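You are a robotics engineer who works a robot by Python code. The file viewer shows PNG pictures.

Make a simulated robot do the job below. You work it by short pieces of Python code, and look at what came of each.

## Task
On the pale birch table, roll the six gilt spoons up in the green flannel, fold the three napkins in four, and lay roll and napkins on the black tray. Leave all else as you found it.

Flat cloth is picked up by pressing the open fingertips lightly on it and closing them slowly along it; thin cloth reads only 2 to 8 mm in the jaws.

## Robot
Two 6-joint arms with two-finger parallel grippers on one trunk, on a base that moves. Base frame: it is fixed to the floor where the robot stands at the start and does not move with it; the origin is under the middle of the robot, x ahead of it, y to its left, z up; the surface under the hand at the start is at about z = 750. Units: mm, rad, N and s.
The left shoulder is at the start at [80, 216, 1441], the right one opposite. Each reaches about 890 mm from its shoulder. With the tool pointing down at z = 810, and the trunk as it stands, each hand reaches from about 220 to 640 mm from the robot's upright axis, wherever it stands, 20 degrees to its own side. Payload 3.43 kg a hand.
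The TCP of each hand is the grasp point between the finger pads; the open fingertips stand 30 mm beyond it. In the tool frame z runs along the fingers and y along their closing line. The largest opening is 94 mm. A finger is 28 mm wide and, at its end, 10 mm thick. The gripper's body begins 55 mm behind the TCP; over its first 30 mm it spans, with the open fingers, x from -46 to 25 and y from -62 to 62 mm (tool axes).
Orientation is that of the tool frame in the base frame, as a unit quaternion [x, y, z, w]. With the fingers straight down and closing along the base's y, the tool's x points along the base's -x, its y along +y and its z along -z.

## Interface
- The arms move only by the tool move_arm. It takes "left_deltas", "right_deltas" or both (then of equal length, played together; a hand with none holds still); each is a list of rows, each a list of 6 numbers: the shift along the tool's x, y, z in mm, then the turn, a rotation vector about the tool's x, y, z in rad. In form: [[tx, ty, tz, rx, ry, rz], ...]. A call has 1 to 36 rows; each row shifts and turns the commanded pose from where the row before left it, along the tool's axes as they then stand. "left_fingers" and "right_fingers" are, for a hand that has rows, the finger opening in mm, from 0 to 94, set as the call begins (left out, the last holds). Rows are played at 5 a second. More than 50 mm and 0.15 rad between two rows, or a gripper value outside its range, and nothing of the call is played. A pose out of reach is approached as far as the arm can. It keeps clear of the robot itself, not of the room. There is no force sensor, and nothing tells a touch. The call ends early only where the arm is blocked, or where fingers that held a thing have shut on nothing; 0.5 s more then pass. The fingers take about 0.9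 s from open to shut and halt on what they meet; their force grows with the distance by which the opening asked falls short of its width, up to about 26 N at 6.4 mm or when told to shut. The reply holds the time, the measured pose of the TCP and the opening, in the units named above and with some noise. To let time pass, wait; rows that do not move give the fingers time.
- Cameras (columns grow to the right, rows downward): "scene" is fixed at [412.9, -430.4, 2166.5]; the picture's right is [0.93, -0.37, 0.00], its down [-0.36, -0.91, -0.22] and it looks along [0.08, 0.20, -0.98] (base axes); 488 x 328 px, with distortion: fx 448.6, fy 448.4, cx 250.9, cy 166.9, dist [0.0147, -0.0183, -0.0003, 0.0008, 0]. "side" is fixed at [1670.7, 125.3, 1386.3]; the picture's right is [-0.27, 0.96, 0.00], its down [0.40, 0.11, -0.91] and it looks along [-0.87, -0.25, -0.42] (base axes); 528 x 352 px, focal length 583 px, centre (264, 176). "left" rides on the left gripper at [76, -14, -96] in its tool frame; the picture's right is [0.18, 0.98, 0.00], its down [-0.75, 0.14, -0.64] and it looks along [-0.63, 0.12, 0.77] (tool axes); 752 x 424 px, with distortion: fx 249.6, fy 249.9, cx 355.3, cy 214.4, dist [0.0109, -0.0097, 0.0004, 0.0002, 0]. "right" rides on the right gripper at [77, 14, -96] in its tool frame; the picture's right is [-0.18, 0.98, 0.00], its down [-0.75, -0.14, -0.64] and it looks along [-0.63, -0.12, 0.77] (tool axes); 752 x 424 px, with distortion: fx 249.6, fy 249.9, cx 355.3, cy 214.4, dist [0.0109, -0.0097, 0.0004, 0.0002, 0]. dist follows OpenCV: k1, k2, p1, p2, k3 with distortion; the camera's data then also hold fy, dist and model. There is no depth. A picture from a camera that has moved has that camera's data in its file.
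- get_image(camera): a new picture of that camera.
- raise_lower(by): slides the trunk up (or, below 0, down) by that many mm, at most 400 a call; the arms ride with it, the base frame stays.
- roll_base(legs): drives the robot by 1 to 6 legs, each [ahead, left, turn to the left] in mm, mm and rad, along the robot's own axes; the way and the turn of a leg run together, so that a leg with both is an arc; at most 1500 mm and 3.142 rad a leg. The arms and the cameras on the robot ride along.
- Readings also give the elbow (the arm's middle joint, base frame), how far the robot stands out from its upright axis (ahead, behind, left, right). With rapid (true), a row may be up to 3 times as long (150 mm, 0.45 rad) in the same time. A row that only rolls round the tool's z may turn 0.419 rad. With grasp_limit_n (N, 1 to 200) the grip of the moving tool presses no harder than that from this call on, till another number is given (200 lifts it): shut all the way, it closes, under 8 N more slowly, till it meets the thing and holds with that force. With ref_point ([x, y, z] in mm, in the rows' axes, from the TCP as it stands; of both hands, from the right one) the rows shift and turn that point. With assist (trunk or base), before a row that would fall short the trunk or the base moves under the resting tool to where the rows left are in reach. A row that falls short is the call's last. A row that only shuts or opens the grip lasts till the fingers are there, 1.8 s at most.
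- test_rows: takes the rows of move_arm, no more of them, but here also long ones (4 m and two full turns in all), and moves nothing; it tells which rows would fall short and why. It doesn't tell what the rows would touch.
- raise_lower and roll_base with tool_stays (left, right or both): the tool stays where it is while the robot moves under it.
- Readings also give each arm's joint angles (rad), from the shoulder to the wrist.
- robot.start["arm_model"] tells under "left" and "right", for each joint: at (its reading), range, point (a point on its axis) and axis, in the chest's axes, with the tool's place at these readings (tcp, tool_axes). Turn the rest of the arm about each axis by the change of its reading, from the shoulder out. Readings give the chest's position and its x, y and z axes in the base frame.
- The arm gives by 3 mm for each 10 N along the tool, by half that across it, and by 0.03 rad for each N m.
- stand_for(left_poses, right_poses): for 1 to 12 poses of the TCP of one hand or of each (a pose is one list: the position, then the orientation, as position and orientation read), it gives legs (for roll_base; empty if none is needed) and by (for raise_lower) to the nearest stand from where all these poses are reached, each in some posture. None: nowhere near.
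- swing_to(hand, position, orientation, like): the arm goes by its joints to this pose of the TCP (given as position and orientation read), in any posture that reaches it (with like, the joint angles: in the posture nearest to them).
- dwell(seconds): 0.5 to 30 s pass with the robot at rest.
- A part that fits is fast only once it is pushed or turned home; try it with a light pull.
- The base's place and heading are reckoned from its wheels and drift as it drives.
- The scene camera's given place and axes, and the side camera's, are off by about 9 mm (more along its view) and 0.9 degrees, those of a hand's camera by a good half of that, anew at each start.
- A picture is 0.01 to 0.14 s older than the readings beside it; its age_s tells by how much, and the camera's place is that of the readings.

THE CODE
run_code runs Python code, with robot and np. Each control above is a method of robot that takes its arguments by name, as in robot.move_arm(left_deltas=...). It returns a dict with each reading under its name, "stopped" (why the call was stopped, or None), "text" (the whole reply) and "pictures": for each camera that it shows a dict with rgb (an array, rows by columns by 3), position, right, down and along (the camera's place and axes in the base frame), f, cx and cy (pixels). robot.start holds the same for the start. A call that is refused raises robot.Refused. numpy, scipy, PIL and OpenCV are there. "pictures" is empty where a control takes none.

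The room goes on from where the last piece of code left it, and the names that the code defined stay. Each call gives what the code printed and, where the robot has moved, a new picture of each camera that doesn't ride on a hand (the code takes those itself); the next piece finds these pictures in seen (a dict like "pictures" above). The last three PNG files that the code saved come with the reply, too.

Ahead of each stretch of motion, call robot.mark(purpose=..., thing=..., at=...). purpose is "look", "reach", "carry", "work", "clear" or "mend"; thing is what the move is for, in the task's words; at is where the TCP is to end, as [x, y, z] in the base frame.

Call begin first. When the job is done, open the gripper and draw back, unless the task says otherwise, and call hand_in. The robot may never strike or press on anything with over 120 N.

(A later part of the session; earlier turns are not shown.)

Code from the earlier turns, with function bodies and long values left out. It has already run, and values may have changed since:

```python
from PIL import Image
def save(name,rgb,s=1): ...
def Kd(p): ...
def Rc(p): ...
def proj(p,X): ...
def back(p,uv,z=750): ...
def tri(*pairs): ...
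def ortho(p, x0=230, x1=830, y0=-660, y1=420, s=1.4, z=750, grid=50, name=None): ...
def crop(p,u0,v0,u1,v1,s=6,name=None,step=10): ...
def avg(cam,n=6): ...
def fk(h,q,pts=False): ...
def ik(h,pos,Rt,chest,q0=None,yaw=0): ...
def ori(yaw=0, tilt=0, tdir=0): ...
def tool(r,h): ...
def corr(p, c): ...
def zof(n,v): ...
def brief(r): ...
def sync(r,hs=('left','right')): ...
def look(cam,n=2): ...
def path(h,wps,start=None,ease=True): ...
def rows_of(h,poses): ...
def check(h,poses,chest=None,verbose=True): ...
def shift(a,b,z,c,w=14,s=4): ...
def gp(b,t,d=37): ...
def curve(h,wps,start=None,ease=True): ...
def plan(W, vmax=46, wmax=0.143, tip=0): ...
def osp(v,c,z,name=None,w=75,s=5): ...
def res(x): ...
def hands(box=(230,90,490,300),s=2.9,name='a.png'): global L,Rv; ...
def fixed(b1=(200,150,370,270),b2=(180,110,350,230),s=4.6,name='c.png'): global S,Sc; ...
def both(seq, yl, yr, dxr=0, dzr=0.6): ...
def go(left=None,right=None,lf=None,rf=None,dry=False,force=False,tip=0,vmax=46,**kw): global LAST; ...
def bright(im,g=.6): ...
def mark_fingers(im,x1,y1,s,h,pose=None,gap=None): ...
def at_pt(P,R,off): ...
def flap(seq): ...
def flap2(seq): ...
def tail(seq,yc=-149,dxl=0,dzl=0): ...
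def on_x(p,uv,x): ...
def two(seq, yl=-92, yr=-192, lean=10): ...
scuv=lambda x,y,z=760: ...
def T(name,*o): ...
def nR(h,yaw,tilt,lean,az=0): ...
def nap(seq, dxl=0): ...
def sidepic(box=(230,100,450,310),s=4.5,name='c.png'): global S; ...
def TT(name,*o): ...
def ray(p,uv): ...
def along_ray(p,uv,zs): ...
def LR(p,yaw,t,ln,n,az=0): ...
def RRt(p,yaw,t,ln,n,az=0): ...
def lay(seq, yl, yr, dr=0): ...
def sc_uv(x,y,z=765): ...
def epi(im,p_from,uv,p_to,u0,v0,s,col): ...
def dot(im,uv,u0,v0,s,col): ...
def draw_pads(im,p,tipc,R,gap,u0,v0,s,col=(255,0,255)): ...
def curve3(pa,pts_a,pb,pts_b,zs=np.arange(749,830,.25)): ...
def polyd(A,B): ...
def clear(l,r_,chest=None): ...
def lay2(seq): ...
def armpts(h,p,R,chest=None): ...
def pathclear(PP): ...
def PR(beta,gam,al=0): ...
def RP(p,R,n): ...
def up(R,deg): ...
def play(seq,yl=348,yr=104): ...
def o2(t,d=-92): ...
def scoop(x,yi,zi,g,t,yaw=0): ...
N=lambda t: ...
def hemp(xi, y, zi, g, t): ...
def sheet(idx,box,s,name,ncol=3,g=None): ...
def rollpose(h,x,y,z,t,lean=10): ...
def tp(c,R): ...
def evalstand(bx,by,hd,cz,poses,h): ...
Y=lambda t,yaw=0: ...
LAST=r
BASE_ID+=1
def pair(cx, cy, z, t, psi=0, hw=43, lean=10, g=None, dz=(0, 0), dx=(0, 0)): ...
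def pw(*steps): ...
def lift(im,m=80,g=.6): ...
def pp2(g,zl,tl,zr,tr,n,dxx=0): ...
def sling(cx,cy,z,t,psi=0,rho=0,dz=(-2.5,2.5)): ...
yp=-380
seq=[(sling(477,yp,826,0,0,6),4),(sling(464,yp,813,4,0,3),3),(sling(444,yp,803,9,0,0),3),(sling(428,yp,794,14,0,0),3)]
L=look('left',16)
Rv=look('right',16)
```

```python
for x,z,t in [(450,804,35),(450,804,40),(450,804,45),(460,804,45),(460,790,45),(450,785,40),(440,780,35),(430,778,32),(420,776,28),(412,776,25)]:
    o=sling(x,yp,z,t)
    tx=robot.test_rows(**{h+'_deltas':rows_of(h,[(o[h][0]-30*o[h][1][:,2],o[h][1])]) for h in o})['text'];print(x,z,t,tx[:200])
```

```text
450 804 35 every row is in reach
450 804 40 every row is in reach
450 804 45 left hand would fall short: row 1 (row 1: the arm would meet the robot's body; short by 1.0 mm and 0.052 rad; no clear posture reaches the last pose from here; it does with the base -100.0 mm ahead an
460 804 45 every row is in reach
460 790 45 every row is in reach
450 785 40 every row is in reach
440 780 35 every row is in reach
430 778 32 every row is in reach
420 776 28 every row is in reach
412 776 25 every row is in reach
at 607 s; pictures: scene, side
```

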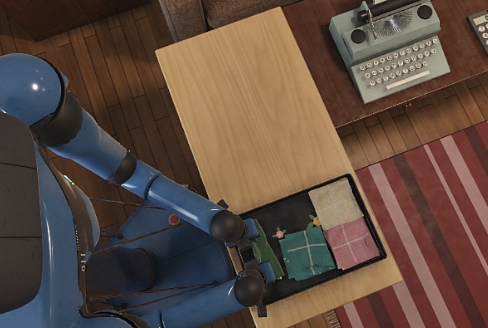

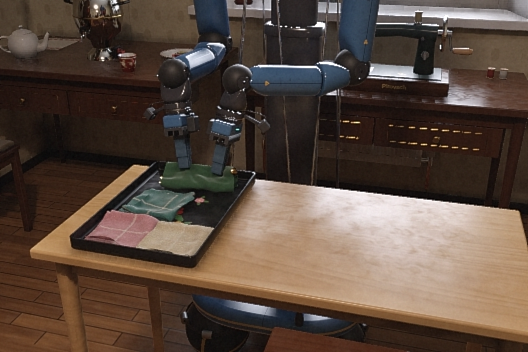

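```python
robot.mark(purpose='mend',thing='flannel roll (tuck its tail under)',at=[392,-380,800])
P0={h:tool(LAST,h) for h in('left','right')} if False else None
before={h:tool(LAST,h) for h in('left','right')}
r=robot.roll_base(legs=[[-70,0,0]],tool_stays='both')
LAST=r;sync(r);BASE_ID+=1;brief(r);print(r['robot x, y, heading'],[(tool(r,h)[0]-before[h][0]).round(1) for h in before])
L=look('left',4);Rv=look('right',4)
Image.fromarray(np.hstack([lift(crop(L,260,30,480,230,3.5,step=20),200,.65),lift(crop(Rv,230,20,450,220,3.5,step=20),200,.65)])).save('a.png')
for x,z,t in [(420,803,50),(418,800,54),(412,785,46),(408,777,38)]:
    o=sling(x,yp,z,t)
    tx=robot.test_rows(**{h+'_deltas':rows_of(h,[(o[h][0]-30*o[h][1][:,2],o[h][1])]) for h in o})['text'];print(x,z,t,tx[:200])
```

```text
t=608.9 stop=None | l [421.3, -331.5, 820.9] gap 6.8 err [0.0, 0.0, 0.0] 0.000 | r [421.1, -427.4, 825.2] gap 2.0 err [0.0, 0.0, 0.0] 0.000
[9.5, -252.0, 0.002] [array([ 0.4,  1. , -0.3]), array([ 0.7,  0.8, -0.4])]
420 803 50 every row is in reach
418 800 54 every row is in reach
412 785 46 every row is in reach
408 777 38 every row is in reach
at 609 s; pictures: scene, side, a.png
```

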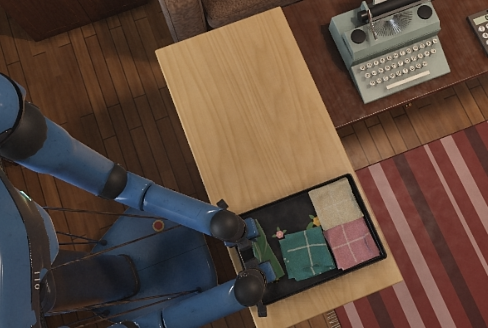

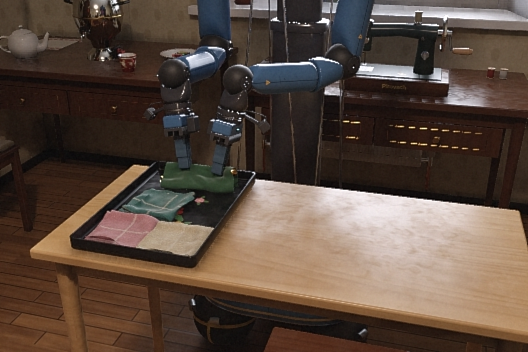

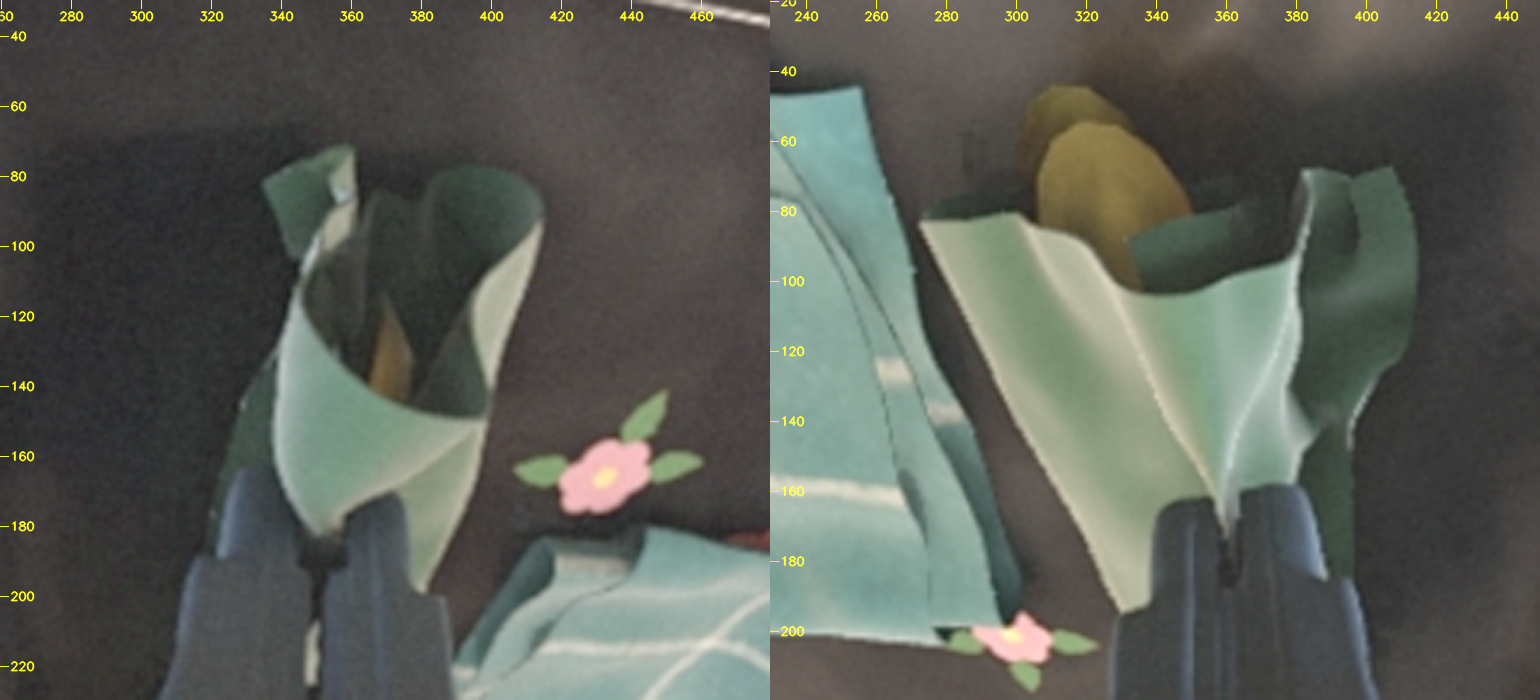

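```python
seq=[(sling(435,yp,804,26),3),(sling(430,yp,803,52),5)]
r=go(**pw(*seq))
L=look('left',6);Rv=look('right',6)
Image.fromarray(np.hstack([lift(crop(L,240,30,460,250,3.5,step=20),200,.65),lift(crop(Rv,250,20,470,240,3.5,step=20),200,.65)])).save('a.png')
sidepic((110,120,280,240),8)
```

```text
left rows 8 max step 5 turn 0.119 ik err 0.0 margin 0.66 dq 0.16 elbow z 1017 [-1.02 -0.12  1.57 -0.81 -0.9  -0.3 ]
right rows 8 max step 5 turn 0.119 ik err 0.2 margin 0.60 dq 0.19 elbow z 1019 [-0.03 -0.51  1.88  0.33 -0.49 -1.85]
t=610.8 stop=None | l [405.6, -332.6, 818.9] gap 6.8 err [-1.1, -0.8, 0.2] 0.004 | r [404.9, -428.6, 823.8] gap 2.0 err [-1.8, -0.4, 0.1] 0.006
at 611 s; pictures: scene, side, a.png, c.png
```

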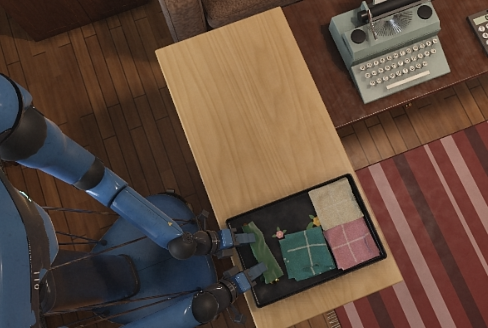

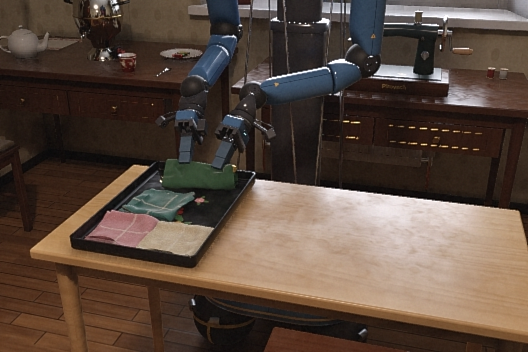

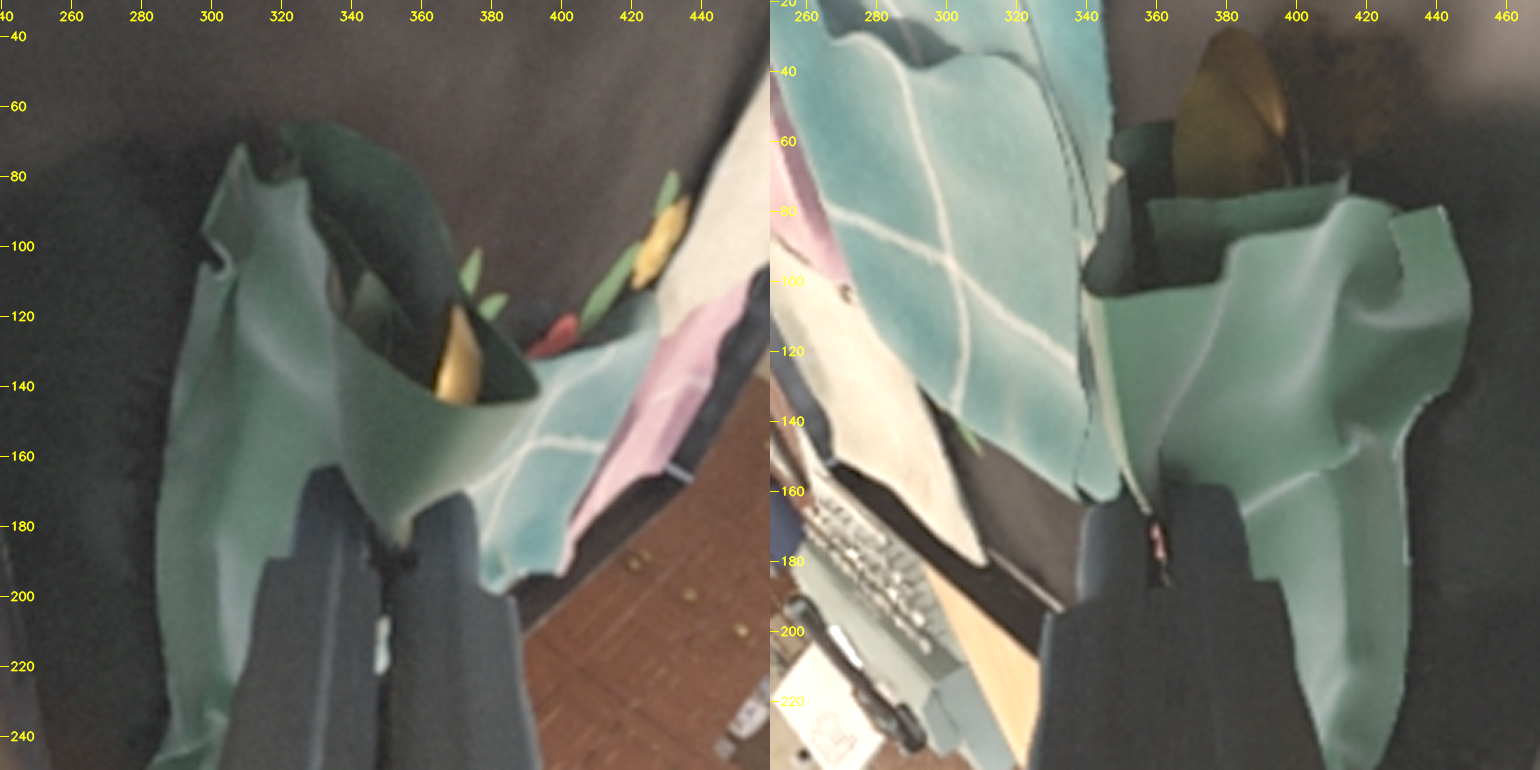

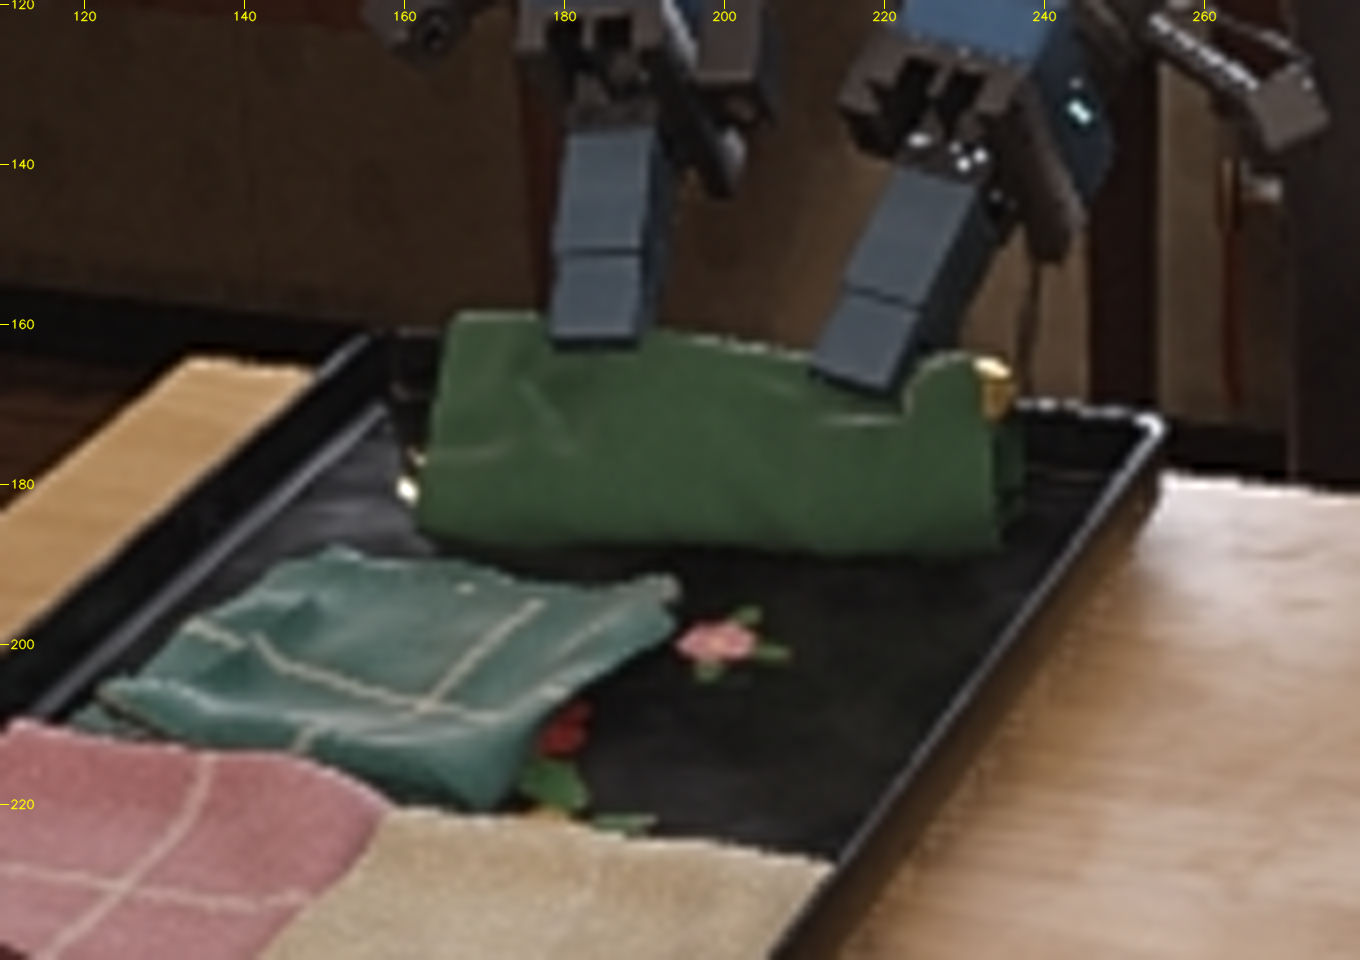

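```python
print(L['position'].round(),Rv['position'].round())
for nm,p,uvs in [('L',L,[(308,71),(297,95),(290,130),(285,180),(287,225),(302,190),(320,66),(345,66)]),('R',Rv,[(441,78),(449,110),(432,145),(432,190),(422,248),(413,190),(415,76),(382,27),(347,57)])]:
    for uv in uvs: print(nm,uv,[back(p,uv,z).round().tolist() for z in (757,765,775)])
ortho(look('scene',4),360,560,-540,-240,4,775,20,'b.png')
```

```text
[ 330. -231.  862.] [ 334. -520.  867.]
L (308, 71) [[432.0, -289.0, 757.0], [425.0, -285.0, 765.0], [415.0, -279.0, 775.0]]
L (297, 95) [[425.0, -301.0, 757.0], [418.0, -295.0, 765.0], [409.0, -289.0, 775.0]]
L (290, 130) [[420.0, -321.0, 757.0], [413.0, -314.0, 765.0], [404.0, -305.0, 775.0]]
L (285, 180) [[415.0, -359.0, 757.0], [408.0, -350.0, 765.0], [400.0, -337.0, 775.0]]
L (287, 225) [[416.0, -414.0, 757.0], [409.0, -400.0, 765.0], [401.0, -382.0, 775.0]]
L (302, 190) [[432.0, -380.0, 757.0], [424.0, -369.0, 765.0], [414.0, -355.0, 775.0]]
L (320, 66) [[441.0, -288.0, 757.0], [433.0, -284.0, 765.0], [422.0, -278.0, 775.0]]
L (345, 66) [[463.0, -292.0, 757.0], [453.0, -287.0, 765.0], [441.0, -281.0, 775.0]]
R (441, 78) [[415.0, -462.0, 757.0], [409.0, -466.0, 765.0], [402.0, -471.0, 775.0]]
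R (449, 110) [[409.0, -447.0, 757.0], [403.0, -452.0, 765.0], [396.0, -459.0, 775.0]]
R (432, 145) [[418.0, -421.0, 757.0], [412.0, -428.0, 765.0], [404.0, -437.0, 775.0]]
R (432, 190) [[415.0, -383.0, 757.0], [410.0, -393.0, 765.0], [402.0, -405.0, 775.0]]
R (422, 248) [[422.0, -295.0, 757.0], [416.0, -311.0, 765.0], [408.0, -332.0, 775.0]]
R (413, 190) [[434.0, -371.0, 757.0], [427.0, -382.0, 765.0], [418.0, -395.0, 775.0]]
R (415, 76) [[432.0, -460.0, 757.0], [425.0, -464.0, 765.0], [416.0, -470.0, 775.0]]
R (382, 27) [[455.0, -481.0, 757.0], [446.0, -484.0, 765.0], [435.0, -487.0, 775.0]]
R (347, 57) [[492.0, -461.0, 757.0], [481.0, -465.0, 765.0], [467.0, -471.0, 775.0]]
at 611 s; pictures: b.png
```

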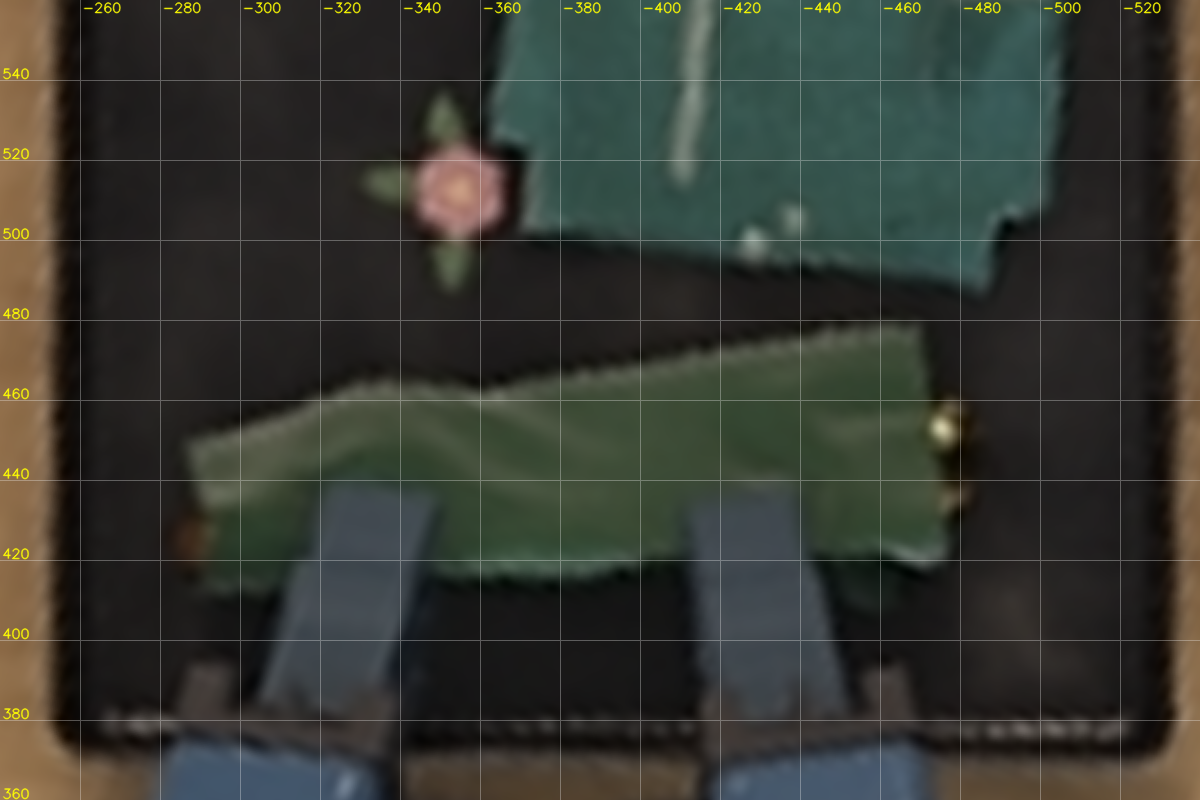

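```python
seq=[(sling(421,yp,792,51),3),(sling(414,yp,783,44,dz=(-2,2)),3),(sling(411,yp,776,33,dz=(-1,1)),3)]
r=go(**pw(*seq))
L=look('left',6);Rv=look('right',6)
Image.fromarray(np.hstack([lift(crop(L,240,30,460,250,3.5,step=20),200,.65),lift(crop(Rv,230,20,450,240,3.5,step=20),200,.65)])).save('a.png')
sidepic((110,120,280,240),8)
Image.fromarray(lift(ortho(look('scene',4),360,560,-540,-240,4,768,20),200,.8)).save('b.png')
```

```text
left rows 9 max step 6 turn 0.081 ik err 0.1 margin 0.83 dq 0.11 elbow z 1017 [-0.92 -0.07  1.61 -0.38 -1.06 -0.6 ]
right rows 9 max step 6 turn 0.081 ik err 0.1 margin 0.63 dq 0.12 elbow z 1035 [-0.02 -0.42  1.91  0.21 -0.92 -1.68]
t=613.3 stop=None | l [394.4, -332.1, 800.5] gap 6.8 err [-0.5, -0.3, 0.7] 0.004 | r [394.0, -428.9, 802.3] gap 2.0 err [-0.9, -0.7, 0.5] 0.003
at 613 s; pictures: scene, side, a.png, c.png, b.png
```

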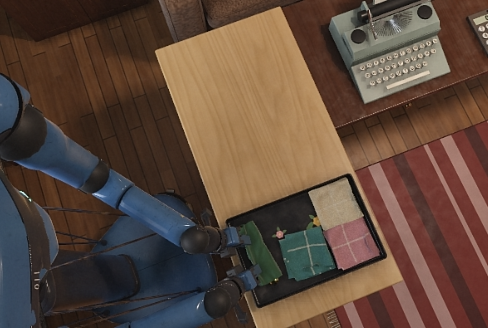

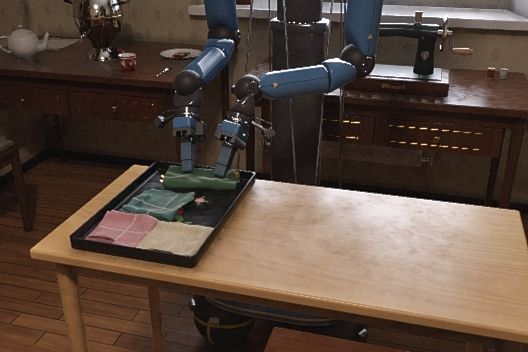

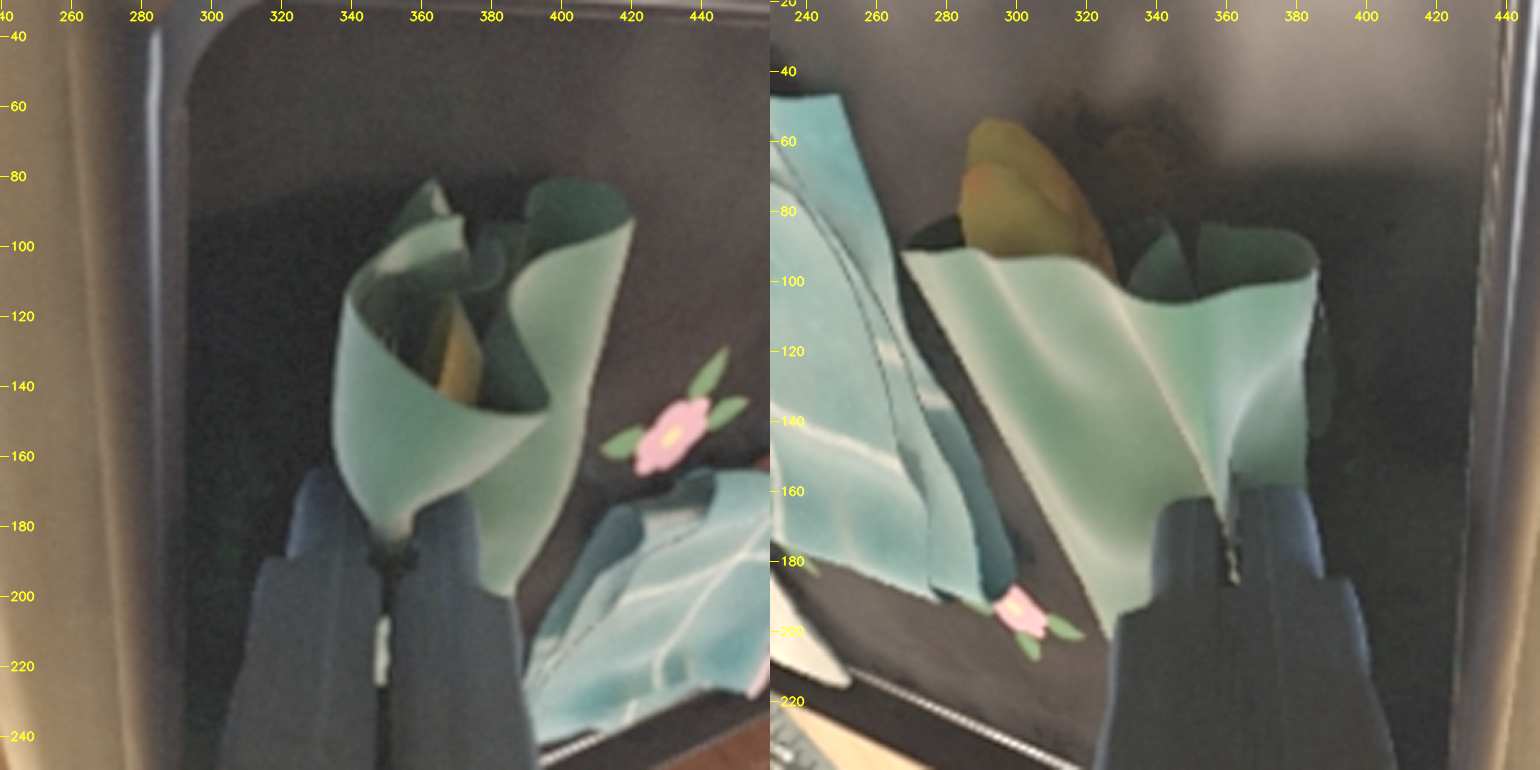

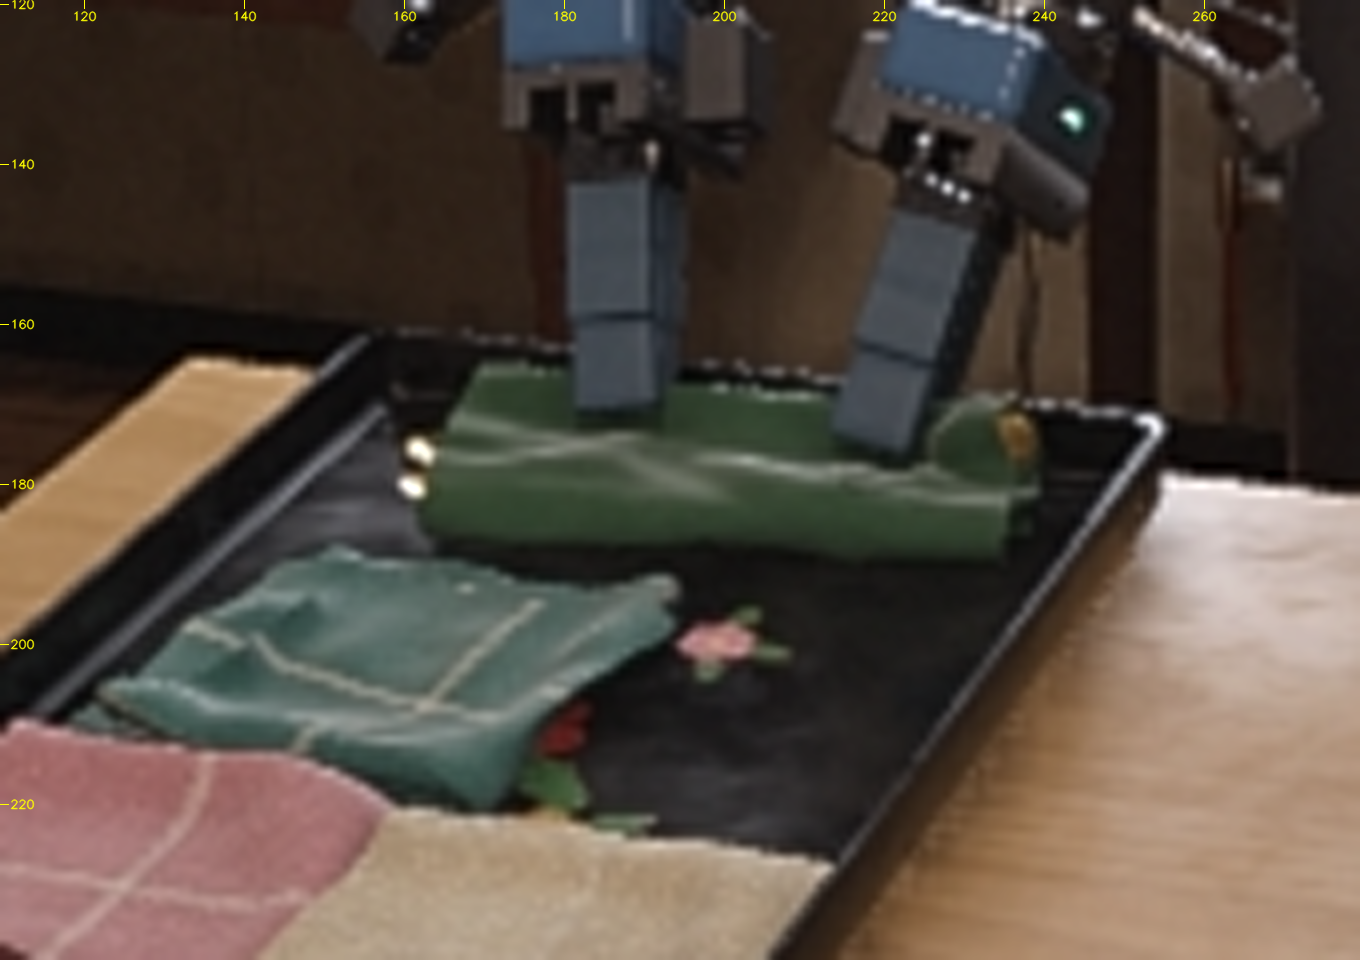

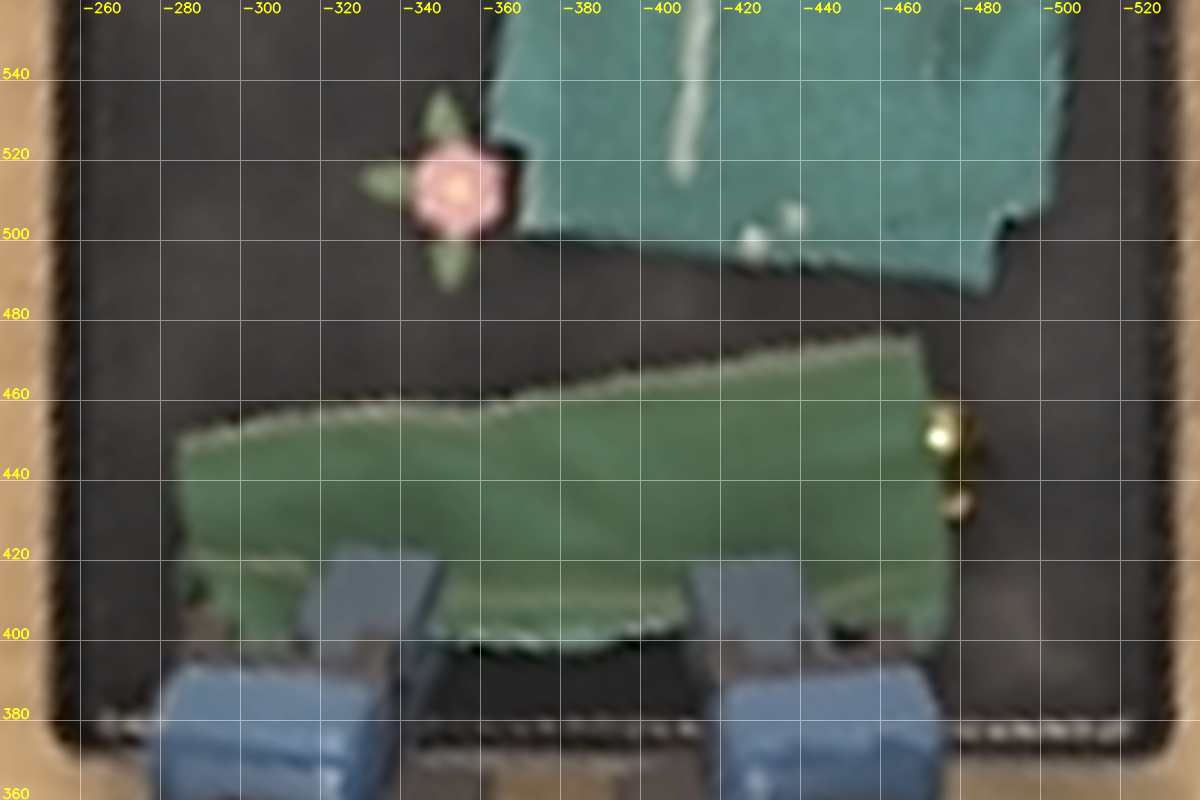

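```python
S=look('side',12);Sc=look('scene',12);Rv=look('right',12)
print(Rv['position'].round())
for uv in [(294,53.5),(291,67),(284,75),(326,90),(268,92),(340,106),(385,90)]: print(uv,[back(Rv,uv,z).round().tolist() for z in (757,765,773,781)])
for uv in [(160,175.3),(159.5,180),(163,187.5),(165,173)]: print(uv,[on_x(S,uv,x).round().tolist() for x in (435,450,465)])
Image.fromarray(lift(crop(S,145,155,195,195,22,step=5),200,.7)).save('a.png')
Image.fromarray(lift(crop(Rv,255,35,400,125,9,step=10),130,.7)).save('b.png')
Image.fromarray(lift(ortho(Sc,390,510,-545,-425,7,772,10),160,.7)).save('c.png')
```

```text
[ 341. -521.  866.]
(294, 53.5) [[455.0, -480.0, 757.0], [446.0, -483.0, 765.0], [438.0, -486.0, 773.0], [430.0, -489.0, 781.0]]
(291, 67) [[460.0, -474.0, 757.0], [452.0, -477.0, 765.0], [443.0, -480.0, 773.0], [434.0, -484.0, 781.0]]
(284, 75) [[469.0, -469.0, 757.0], [459.0, -473.0, 765.0], [450.0, -477.0, 773.0], [440.0, -480.0, 781.0]]
(326, 90) [[439.0, -462.0, 757.0], [432.0, -466.0, 765.0], [425.0, -471.0, 773.0], [418.0, -475.0, 781.0]]
(268, 92) [[490.0, -457.0, 757.0], [479.0, -462.0, 765.0], [468.0, -467.0, 773.0], [457.0, -471.0, 781.0]]
(340, 106) [[432.0, -454.0, 757.0], [425.0, -458.0, 765.0], [419.0, -463.0, 773.0], [412.0, -468.0, 781.0]]
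(385, 90) [[402.0, -465.0, 757.0], [397.0, -469.0, 765.0], [393.0, -473.0, 773.0], [389.0, -477.0, 781.0]]
(160, 175.3) [[435.0, -492.0, 769.0], [450.0, -484.0, 776.0], [465.0, -477.0, 784.0]]
(159.5, 180) [[435.0, -494.0, 755.0], [450.0, -487.0, 763.0], [465.0, -479.0, 771.0]]
(163, 187.5) [[435.0, -486.0, 735.0], [450.0, -479.0, 743.0], [465.0, -471.0, 751.0]]
(165, 173) [[435.0, -477.0, 777.0], [450.0, -470.0, 785.0], [465.0, -463.0, 792.0]]
at 613 s; pictures: a.png, b.png, c.png
```

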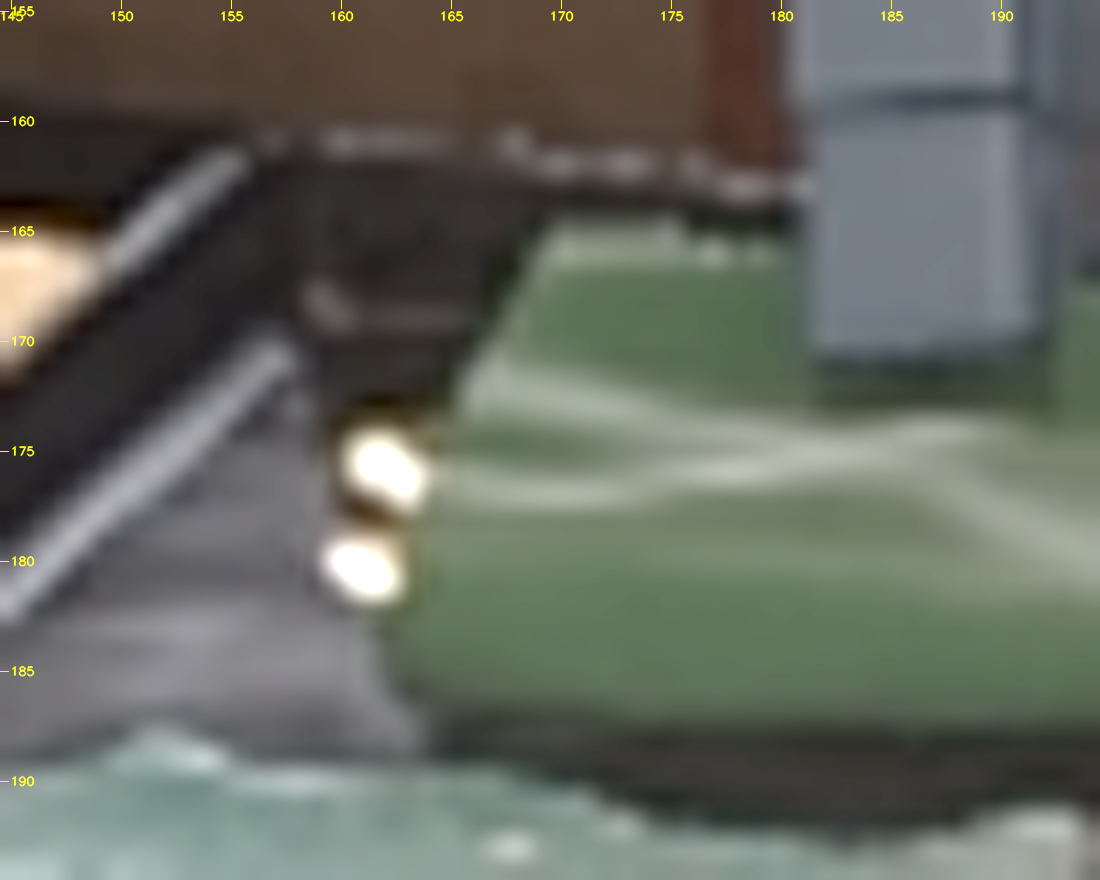

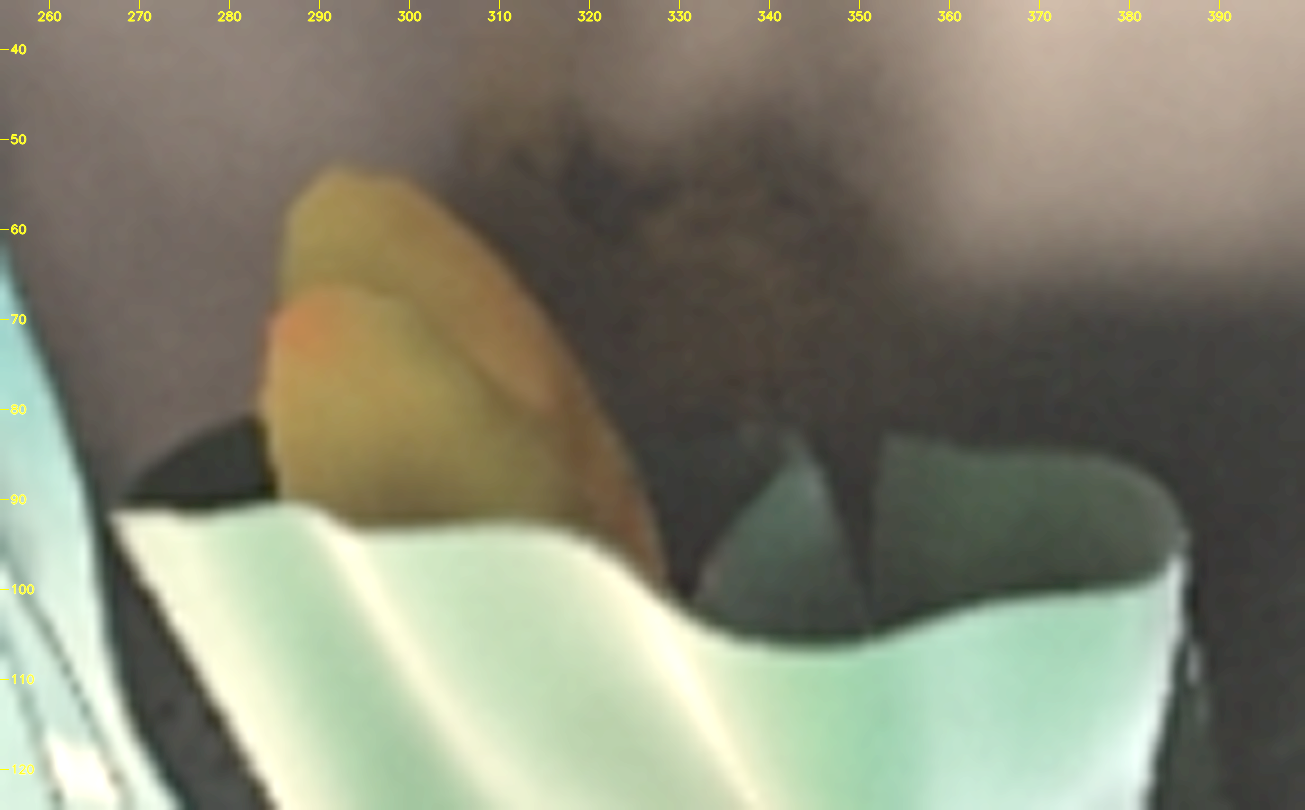

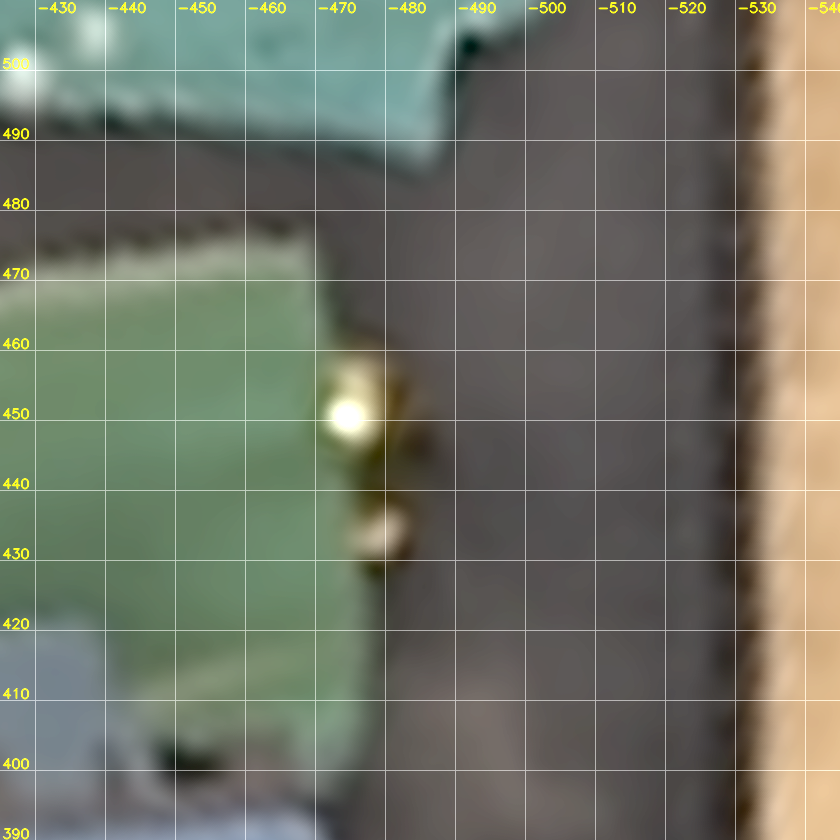

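```python
robot.mark(purpose='clear',thing='flannel roll',at=[405,-435,835])
yr=yp-43
r=go(right=[([410,yr,777],nR('right',90,32,10),3),([402,yr-3,792],nR('right',90,28,10),2),([412,yr-18,812],nR('right',90,18,8),3)],tip=30,rf=14,grasp_limit_n=12)
Rv=look('right',4);a=lift(crop(Rv,230,10,450,230,3.5,step=20),200,.65)
robot.mark(purpose='work',thing='gilt spoons (push the bowls back into the roll)',at=[444,-478,788])
r=go(right=[([436,-495,806],nR('right',90,5,4),4),([444,-505,785],nR('right',90,0,3),2)],tip=30,rf=0)
Rv=look('right',6)
Image.fromarray(np.hstack([a,lift(crop(Rv,250,90,470,310,3.5,step=20),200,.65)])).save('a.png')
im=lift(ortho(Rv,370,520,-545,-400,5,765,10),200,.7);mark_fingers(im,520,-400,5,'right');Image.fromarray(im).save('b.png')
sidepic((120,130,270,220),9)
```

```text
right rows 8 max step 13 turn 0.076 ik err 0.2 margin 0.56 dq 0.14 elbow z 1023 [ 0.02 -0.28  2.    0.15 -1.41 -1.61]
t=615.5 stop=None | l [393.8, -331.9, 800.2] gap 6.8 err [-1.1, -0.1, 0.4] 0.003 | r [402.4, -445.6, 841.0] gap 14.0 err [-0.4, -0.4, 0.7] 0.003
right rows 6 max step 20 turn 0.078 ik err 0.0 margin 0.31 dq 0.09 elbow z 1017 [ 0.14  0.01  1.68  0.05 -1.7  -1.7 ]
t=617.0 stop=None | l [394.1, -331.9, 800.0] gap 6.8 err [-0.8, -0.1, 0.2] 0.003 | r [443.5, -507.1, 815.4] gap 0.0 err [-0.5, -0.5, 0.4] 0.002
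at 617 s; pictures: scene, side, a.png, b.png, c.png
```

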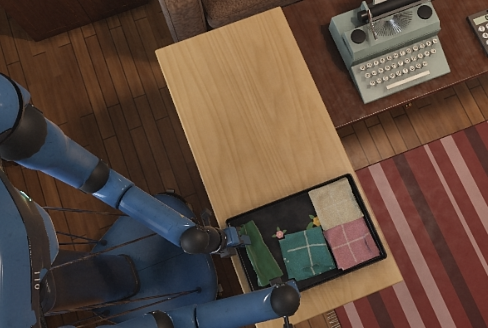

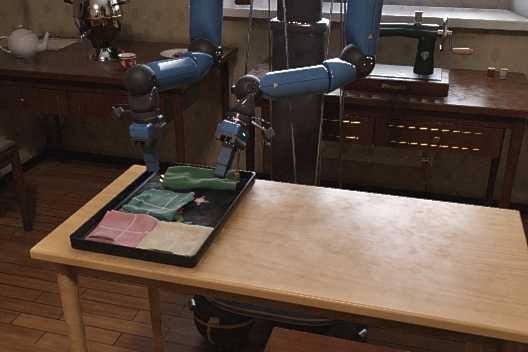

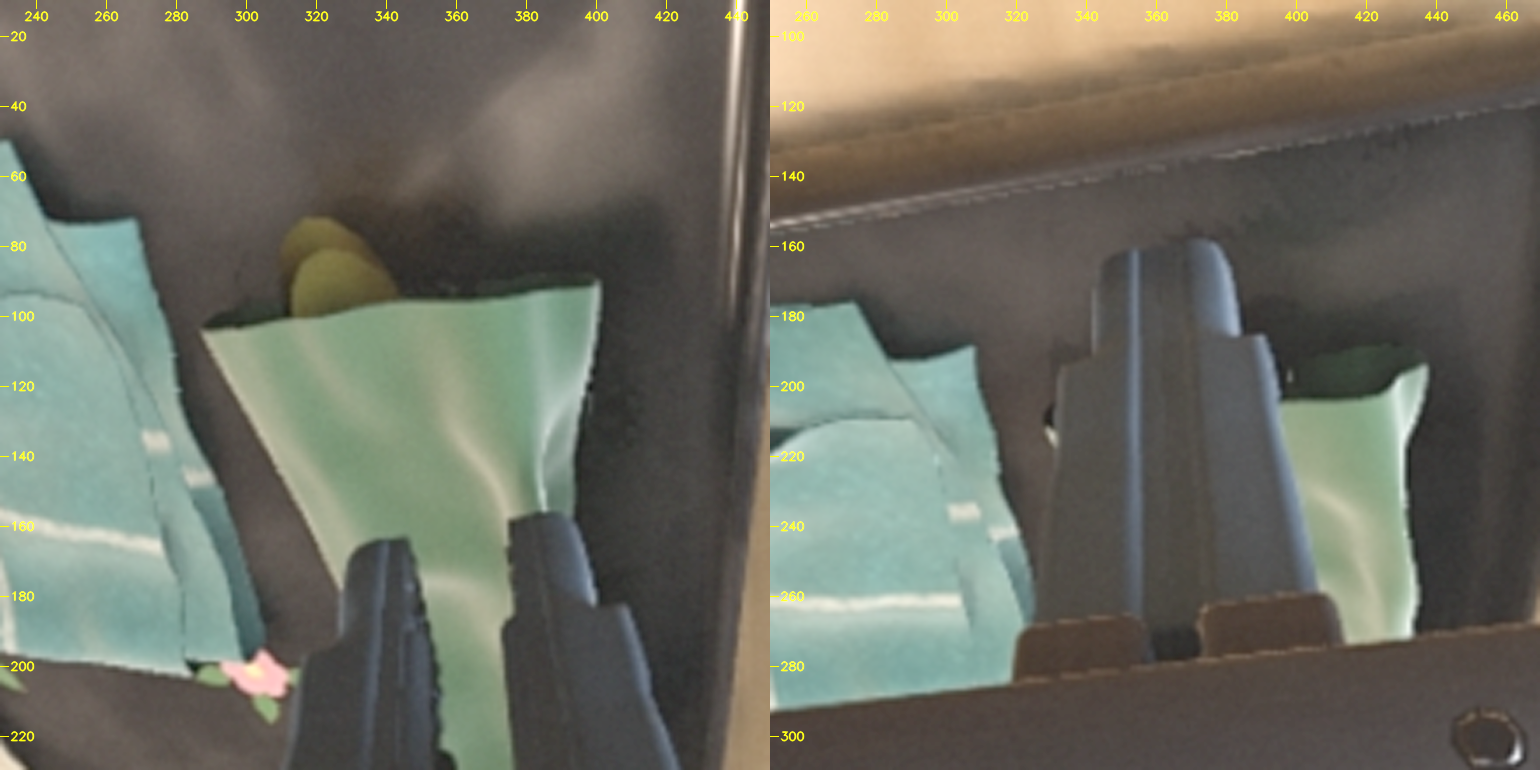

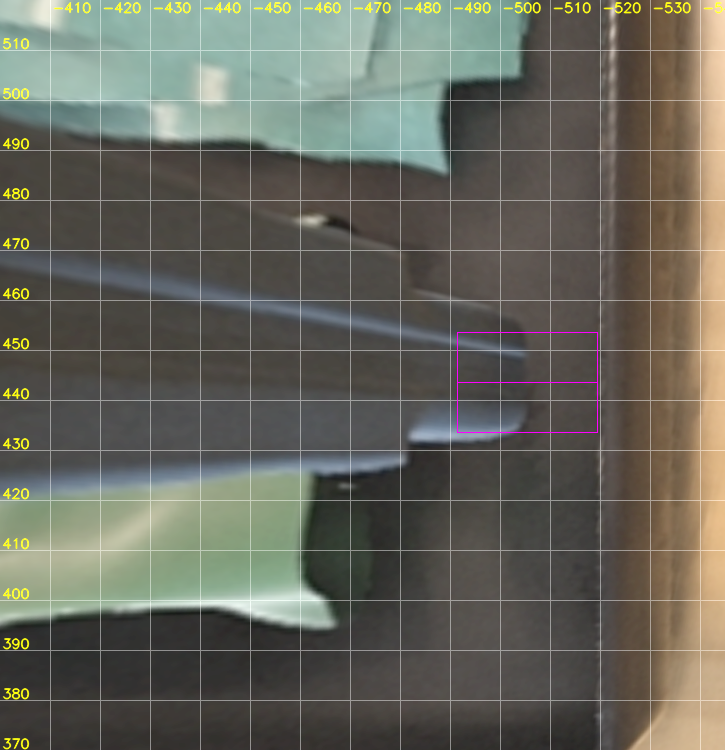

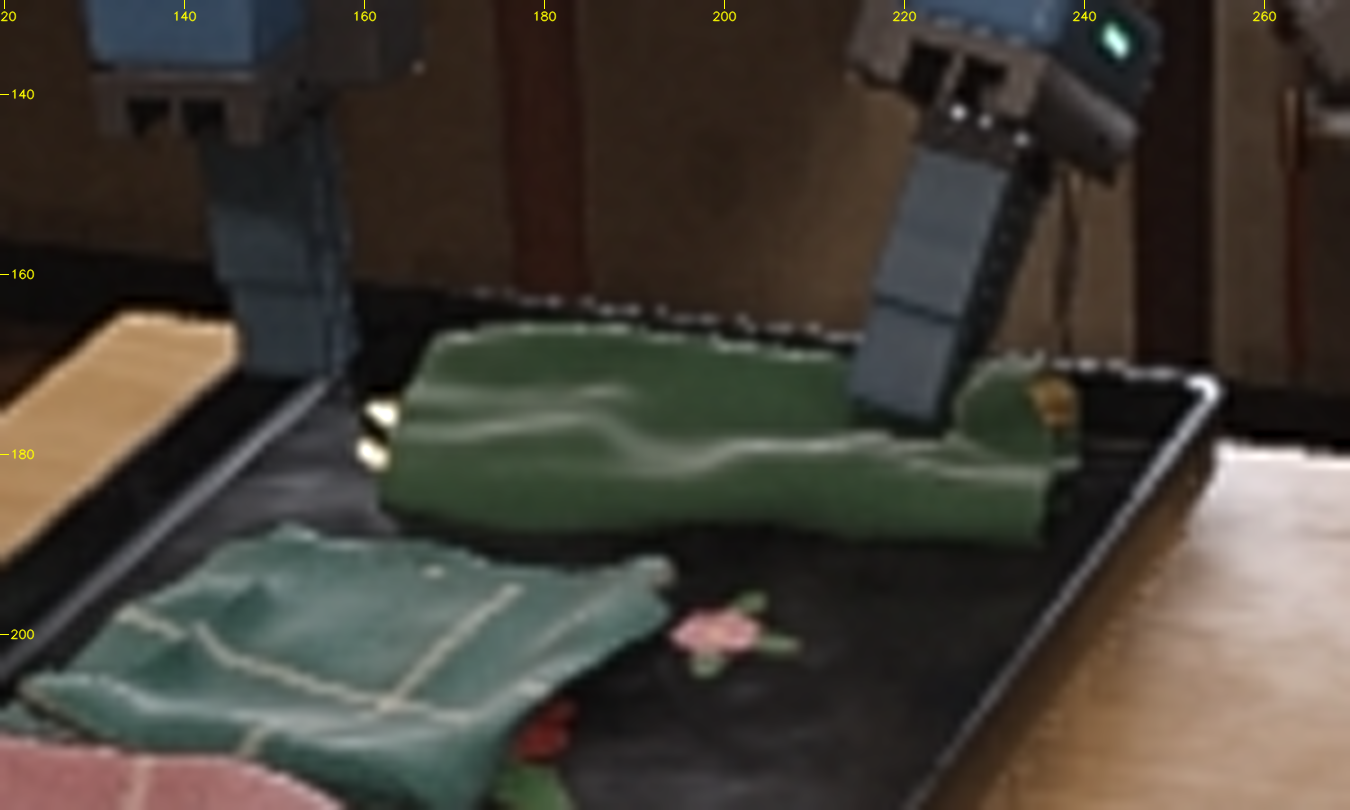

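```python
Rp=nR('right',90,0,3)
r=go(right=[([445,-502.5,772],Rp,2),([445,-502,759.5],Rp,3),([445,-490,759.3],Rp,3),([444,-479,759.3],Rp,4)],tip=30)
Rv=look('right',6);L=look('left',6)
Image.fromarray(np.hstack([lift(crop(L,250,40,470,260,3.5,step=20),200,.65),lift(crop(Rv,250,90,470,310,3.5,step=20),200,.65)])).save('a.png')
Image.fromarray(lift(ortho(look('scene',4),360,560,-540,-240,4,768,20),200,.8)).save('b.png')
sidepic((120,130,270,220),9)
```

```text
right rows 12 max step 8 turn 0.000 ik err 0.1 margin 0.33 dq 0.03 elbow z 1019 [ 0.06  0.01  1.6   0.05 -1.61 -1.63]
t=619.6 stop=None | l [393.8, -331.9, 800.1] gap 6.8 err [-1.1, -0.1, 0.3] 0.003 | r [443.2, -481.6, 789.4] gap 0.0 err [-0.8, -1.0, 0.1] 0.003
at 620 s; pictures: scene, side, a.png, b.png, c.png
```

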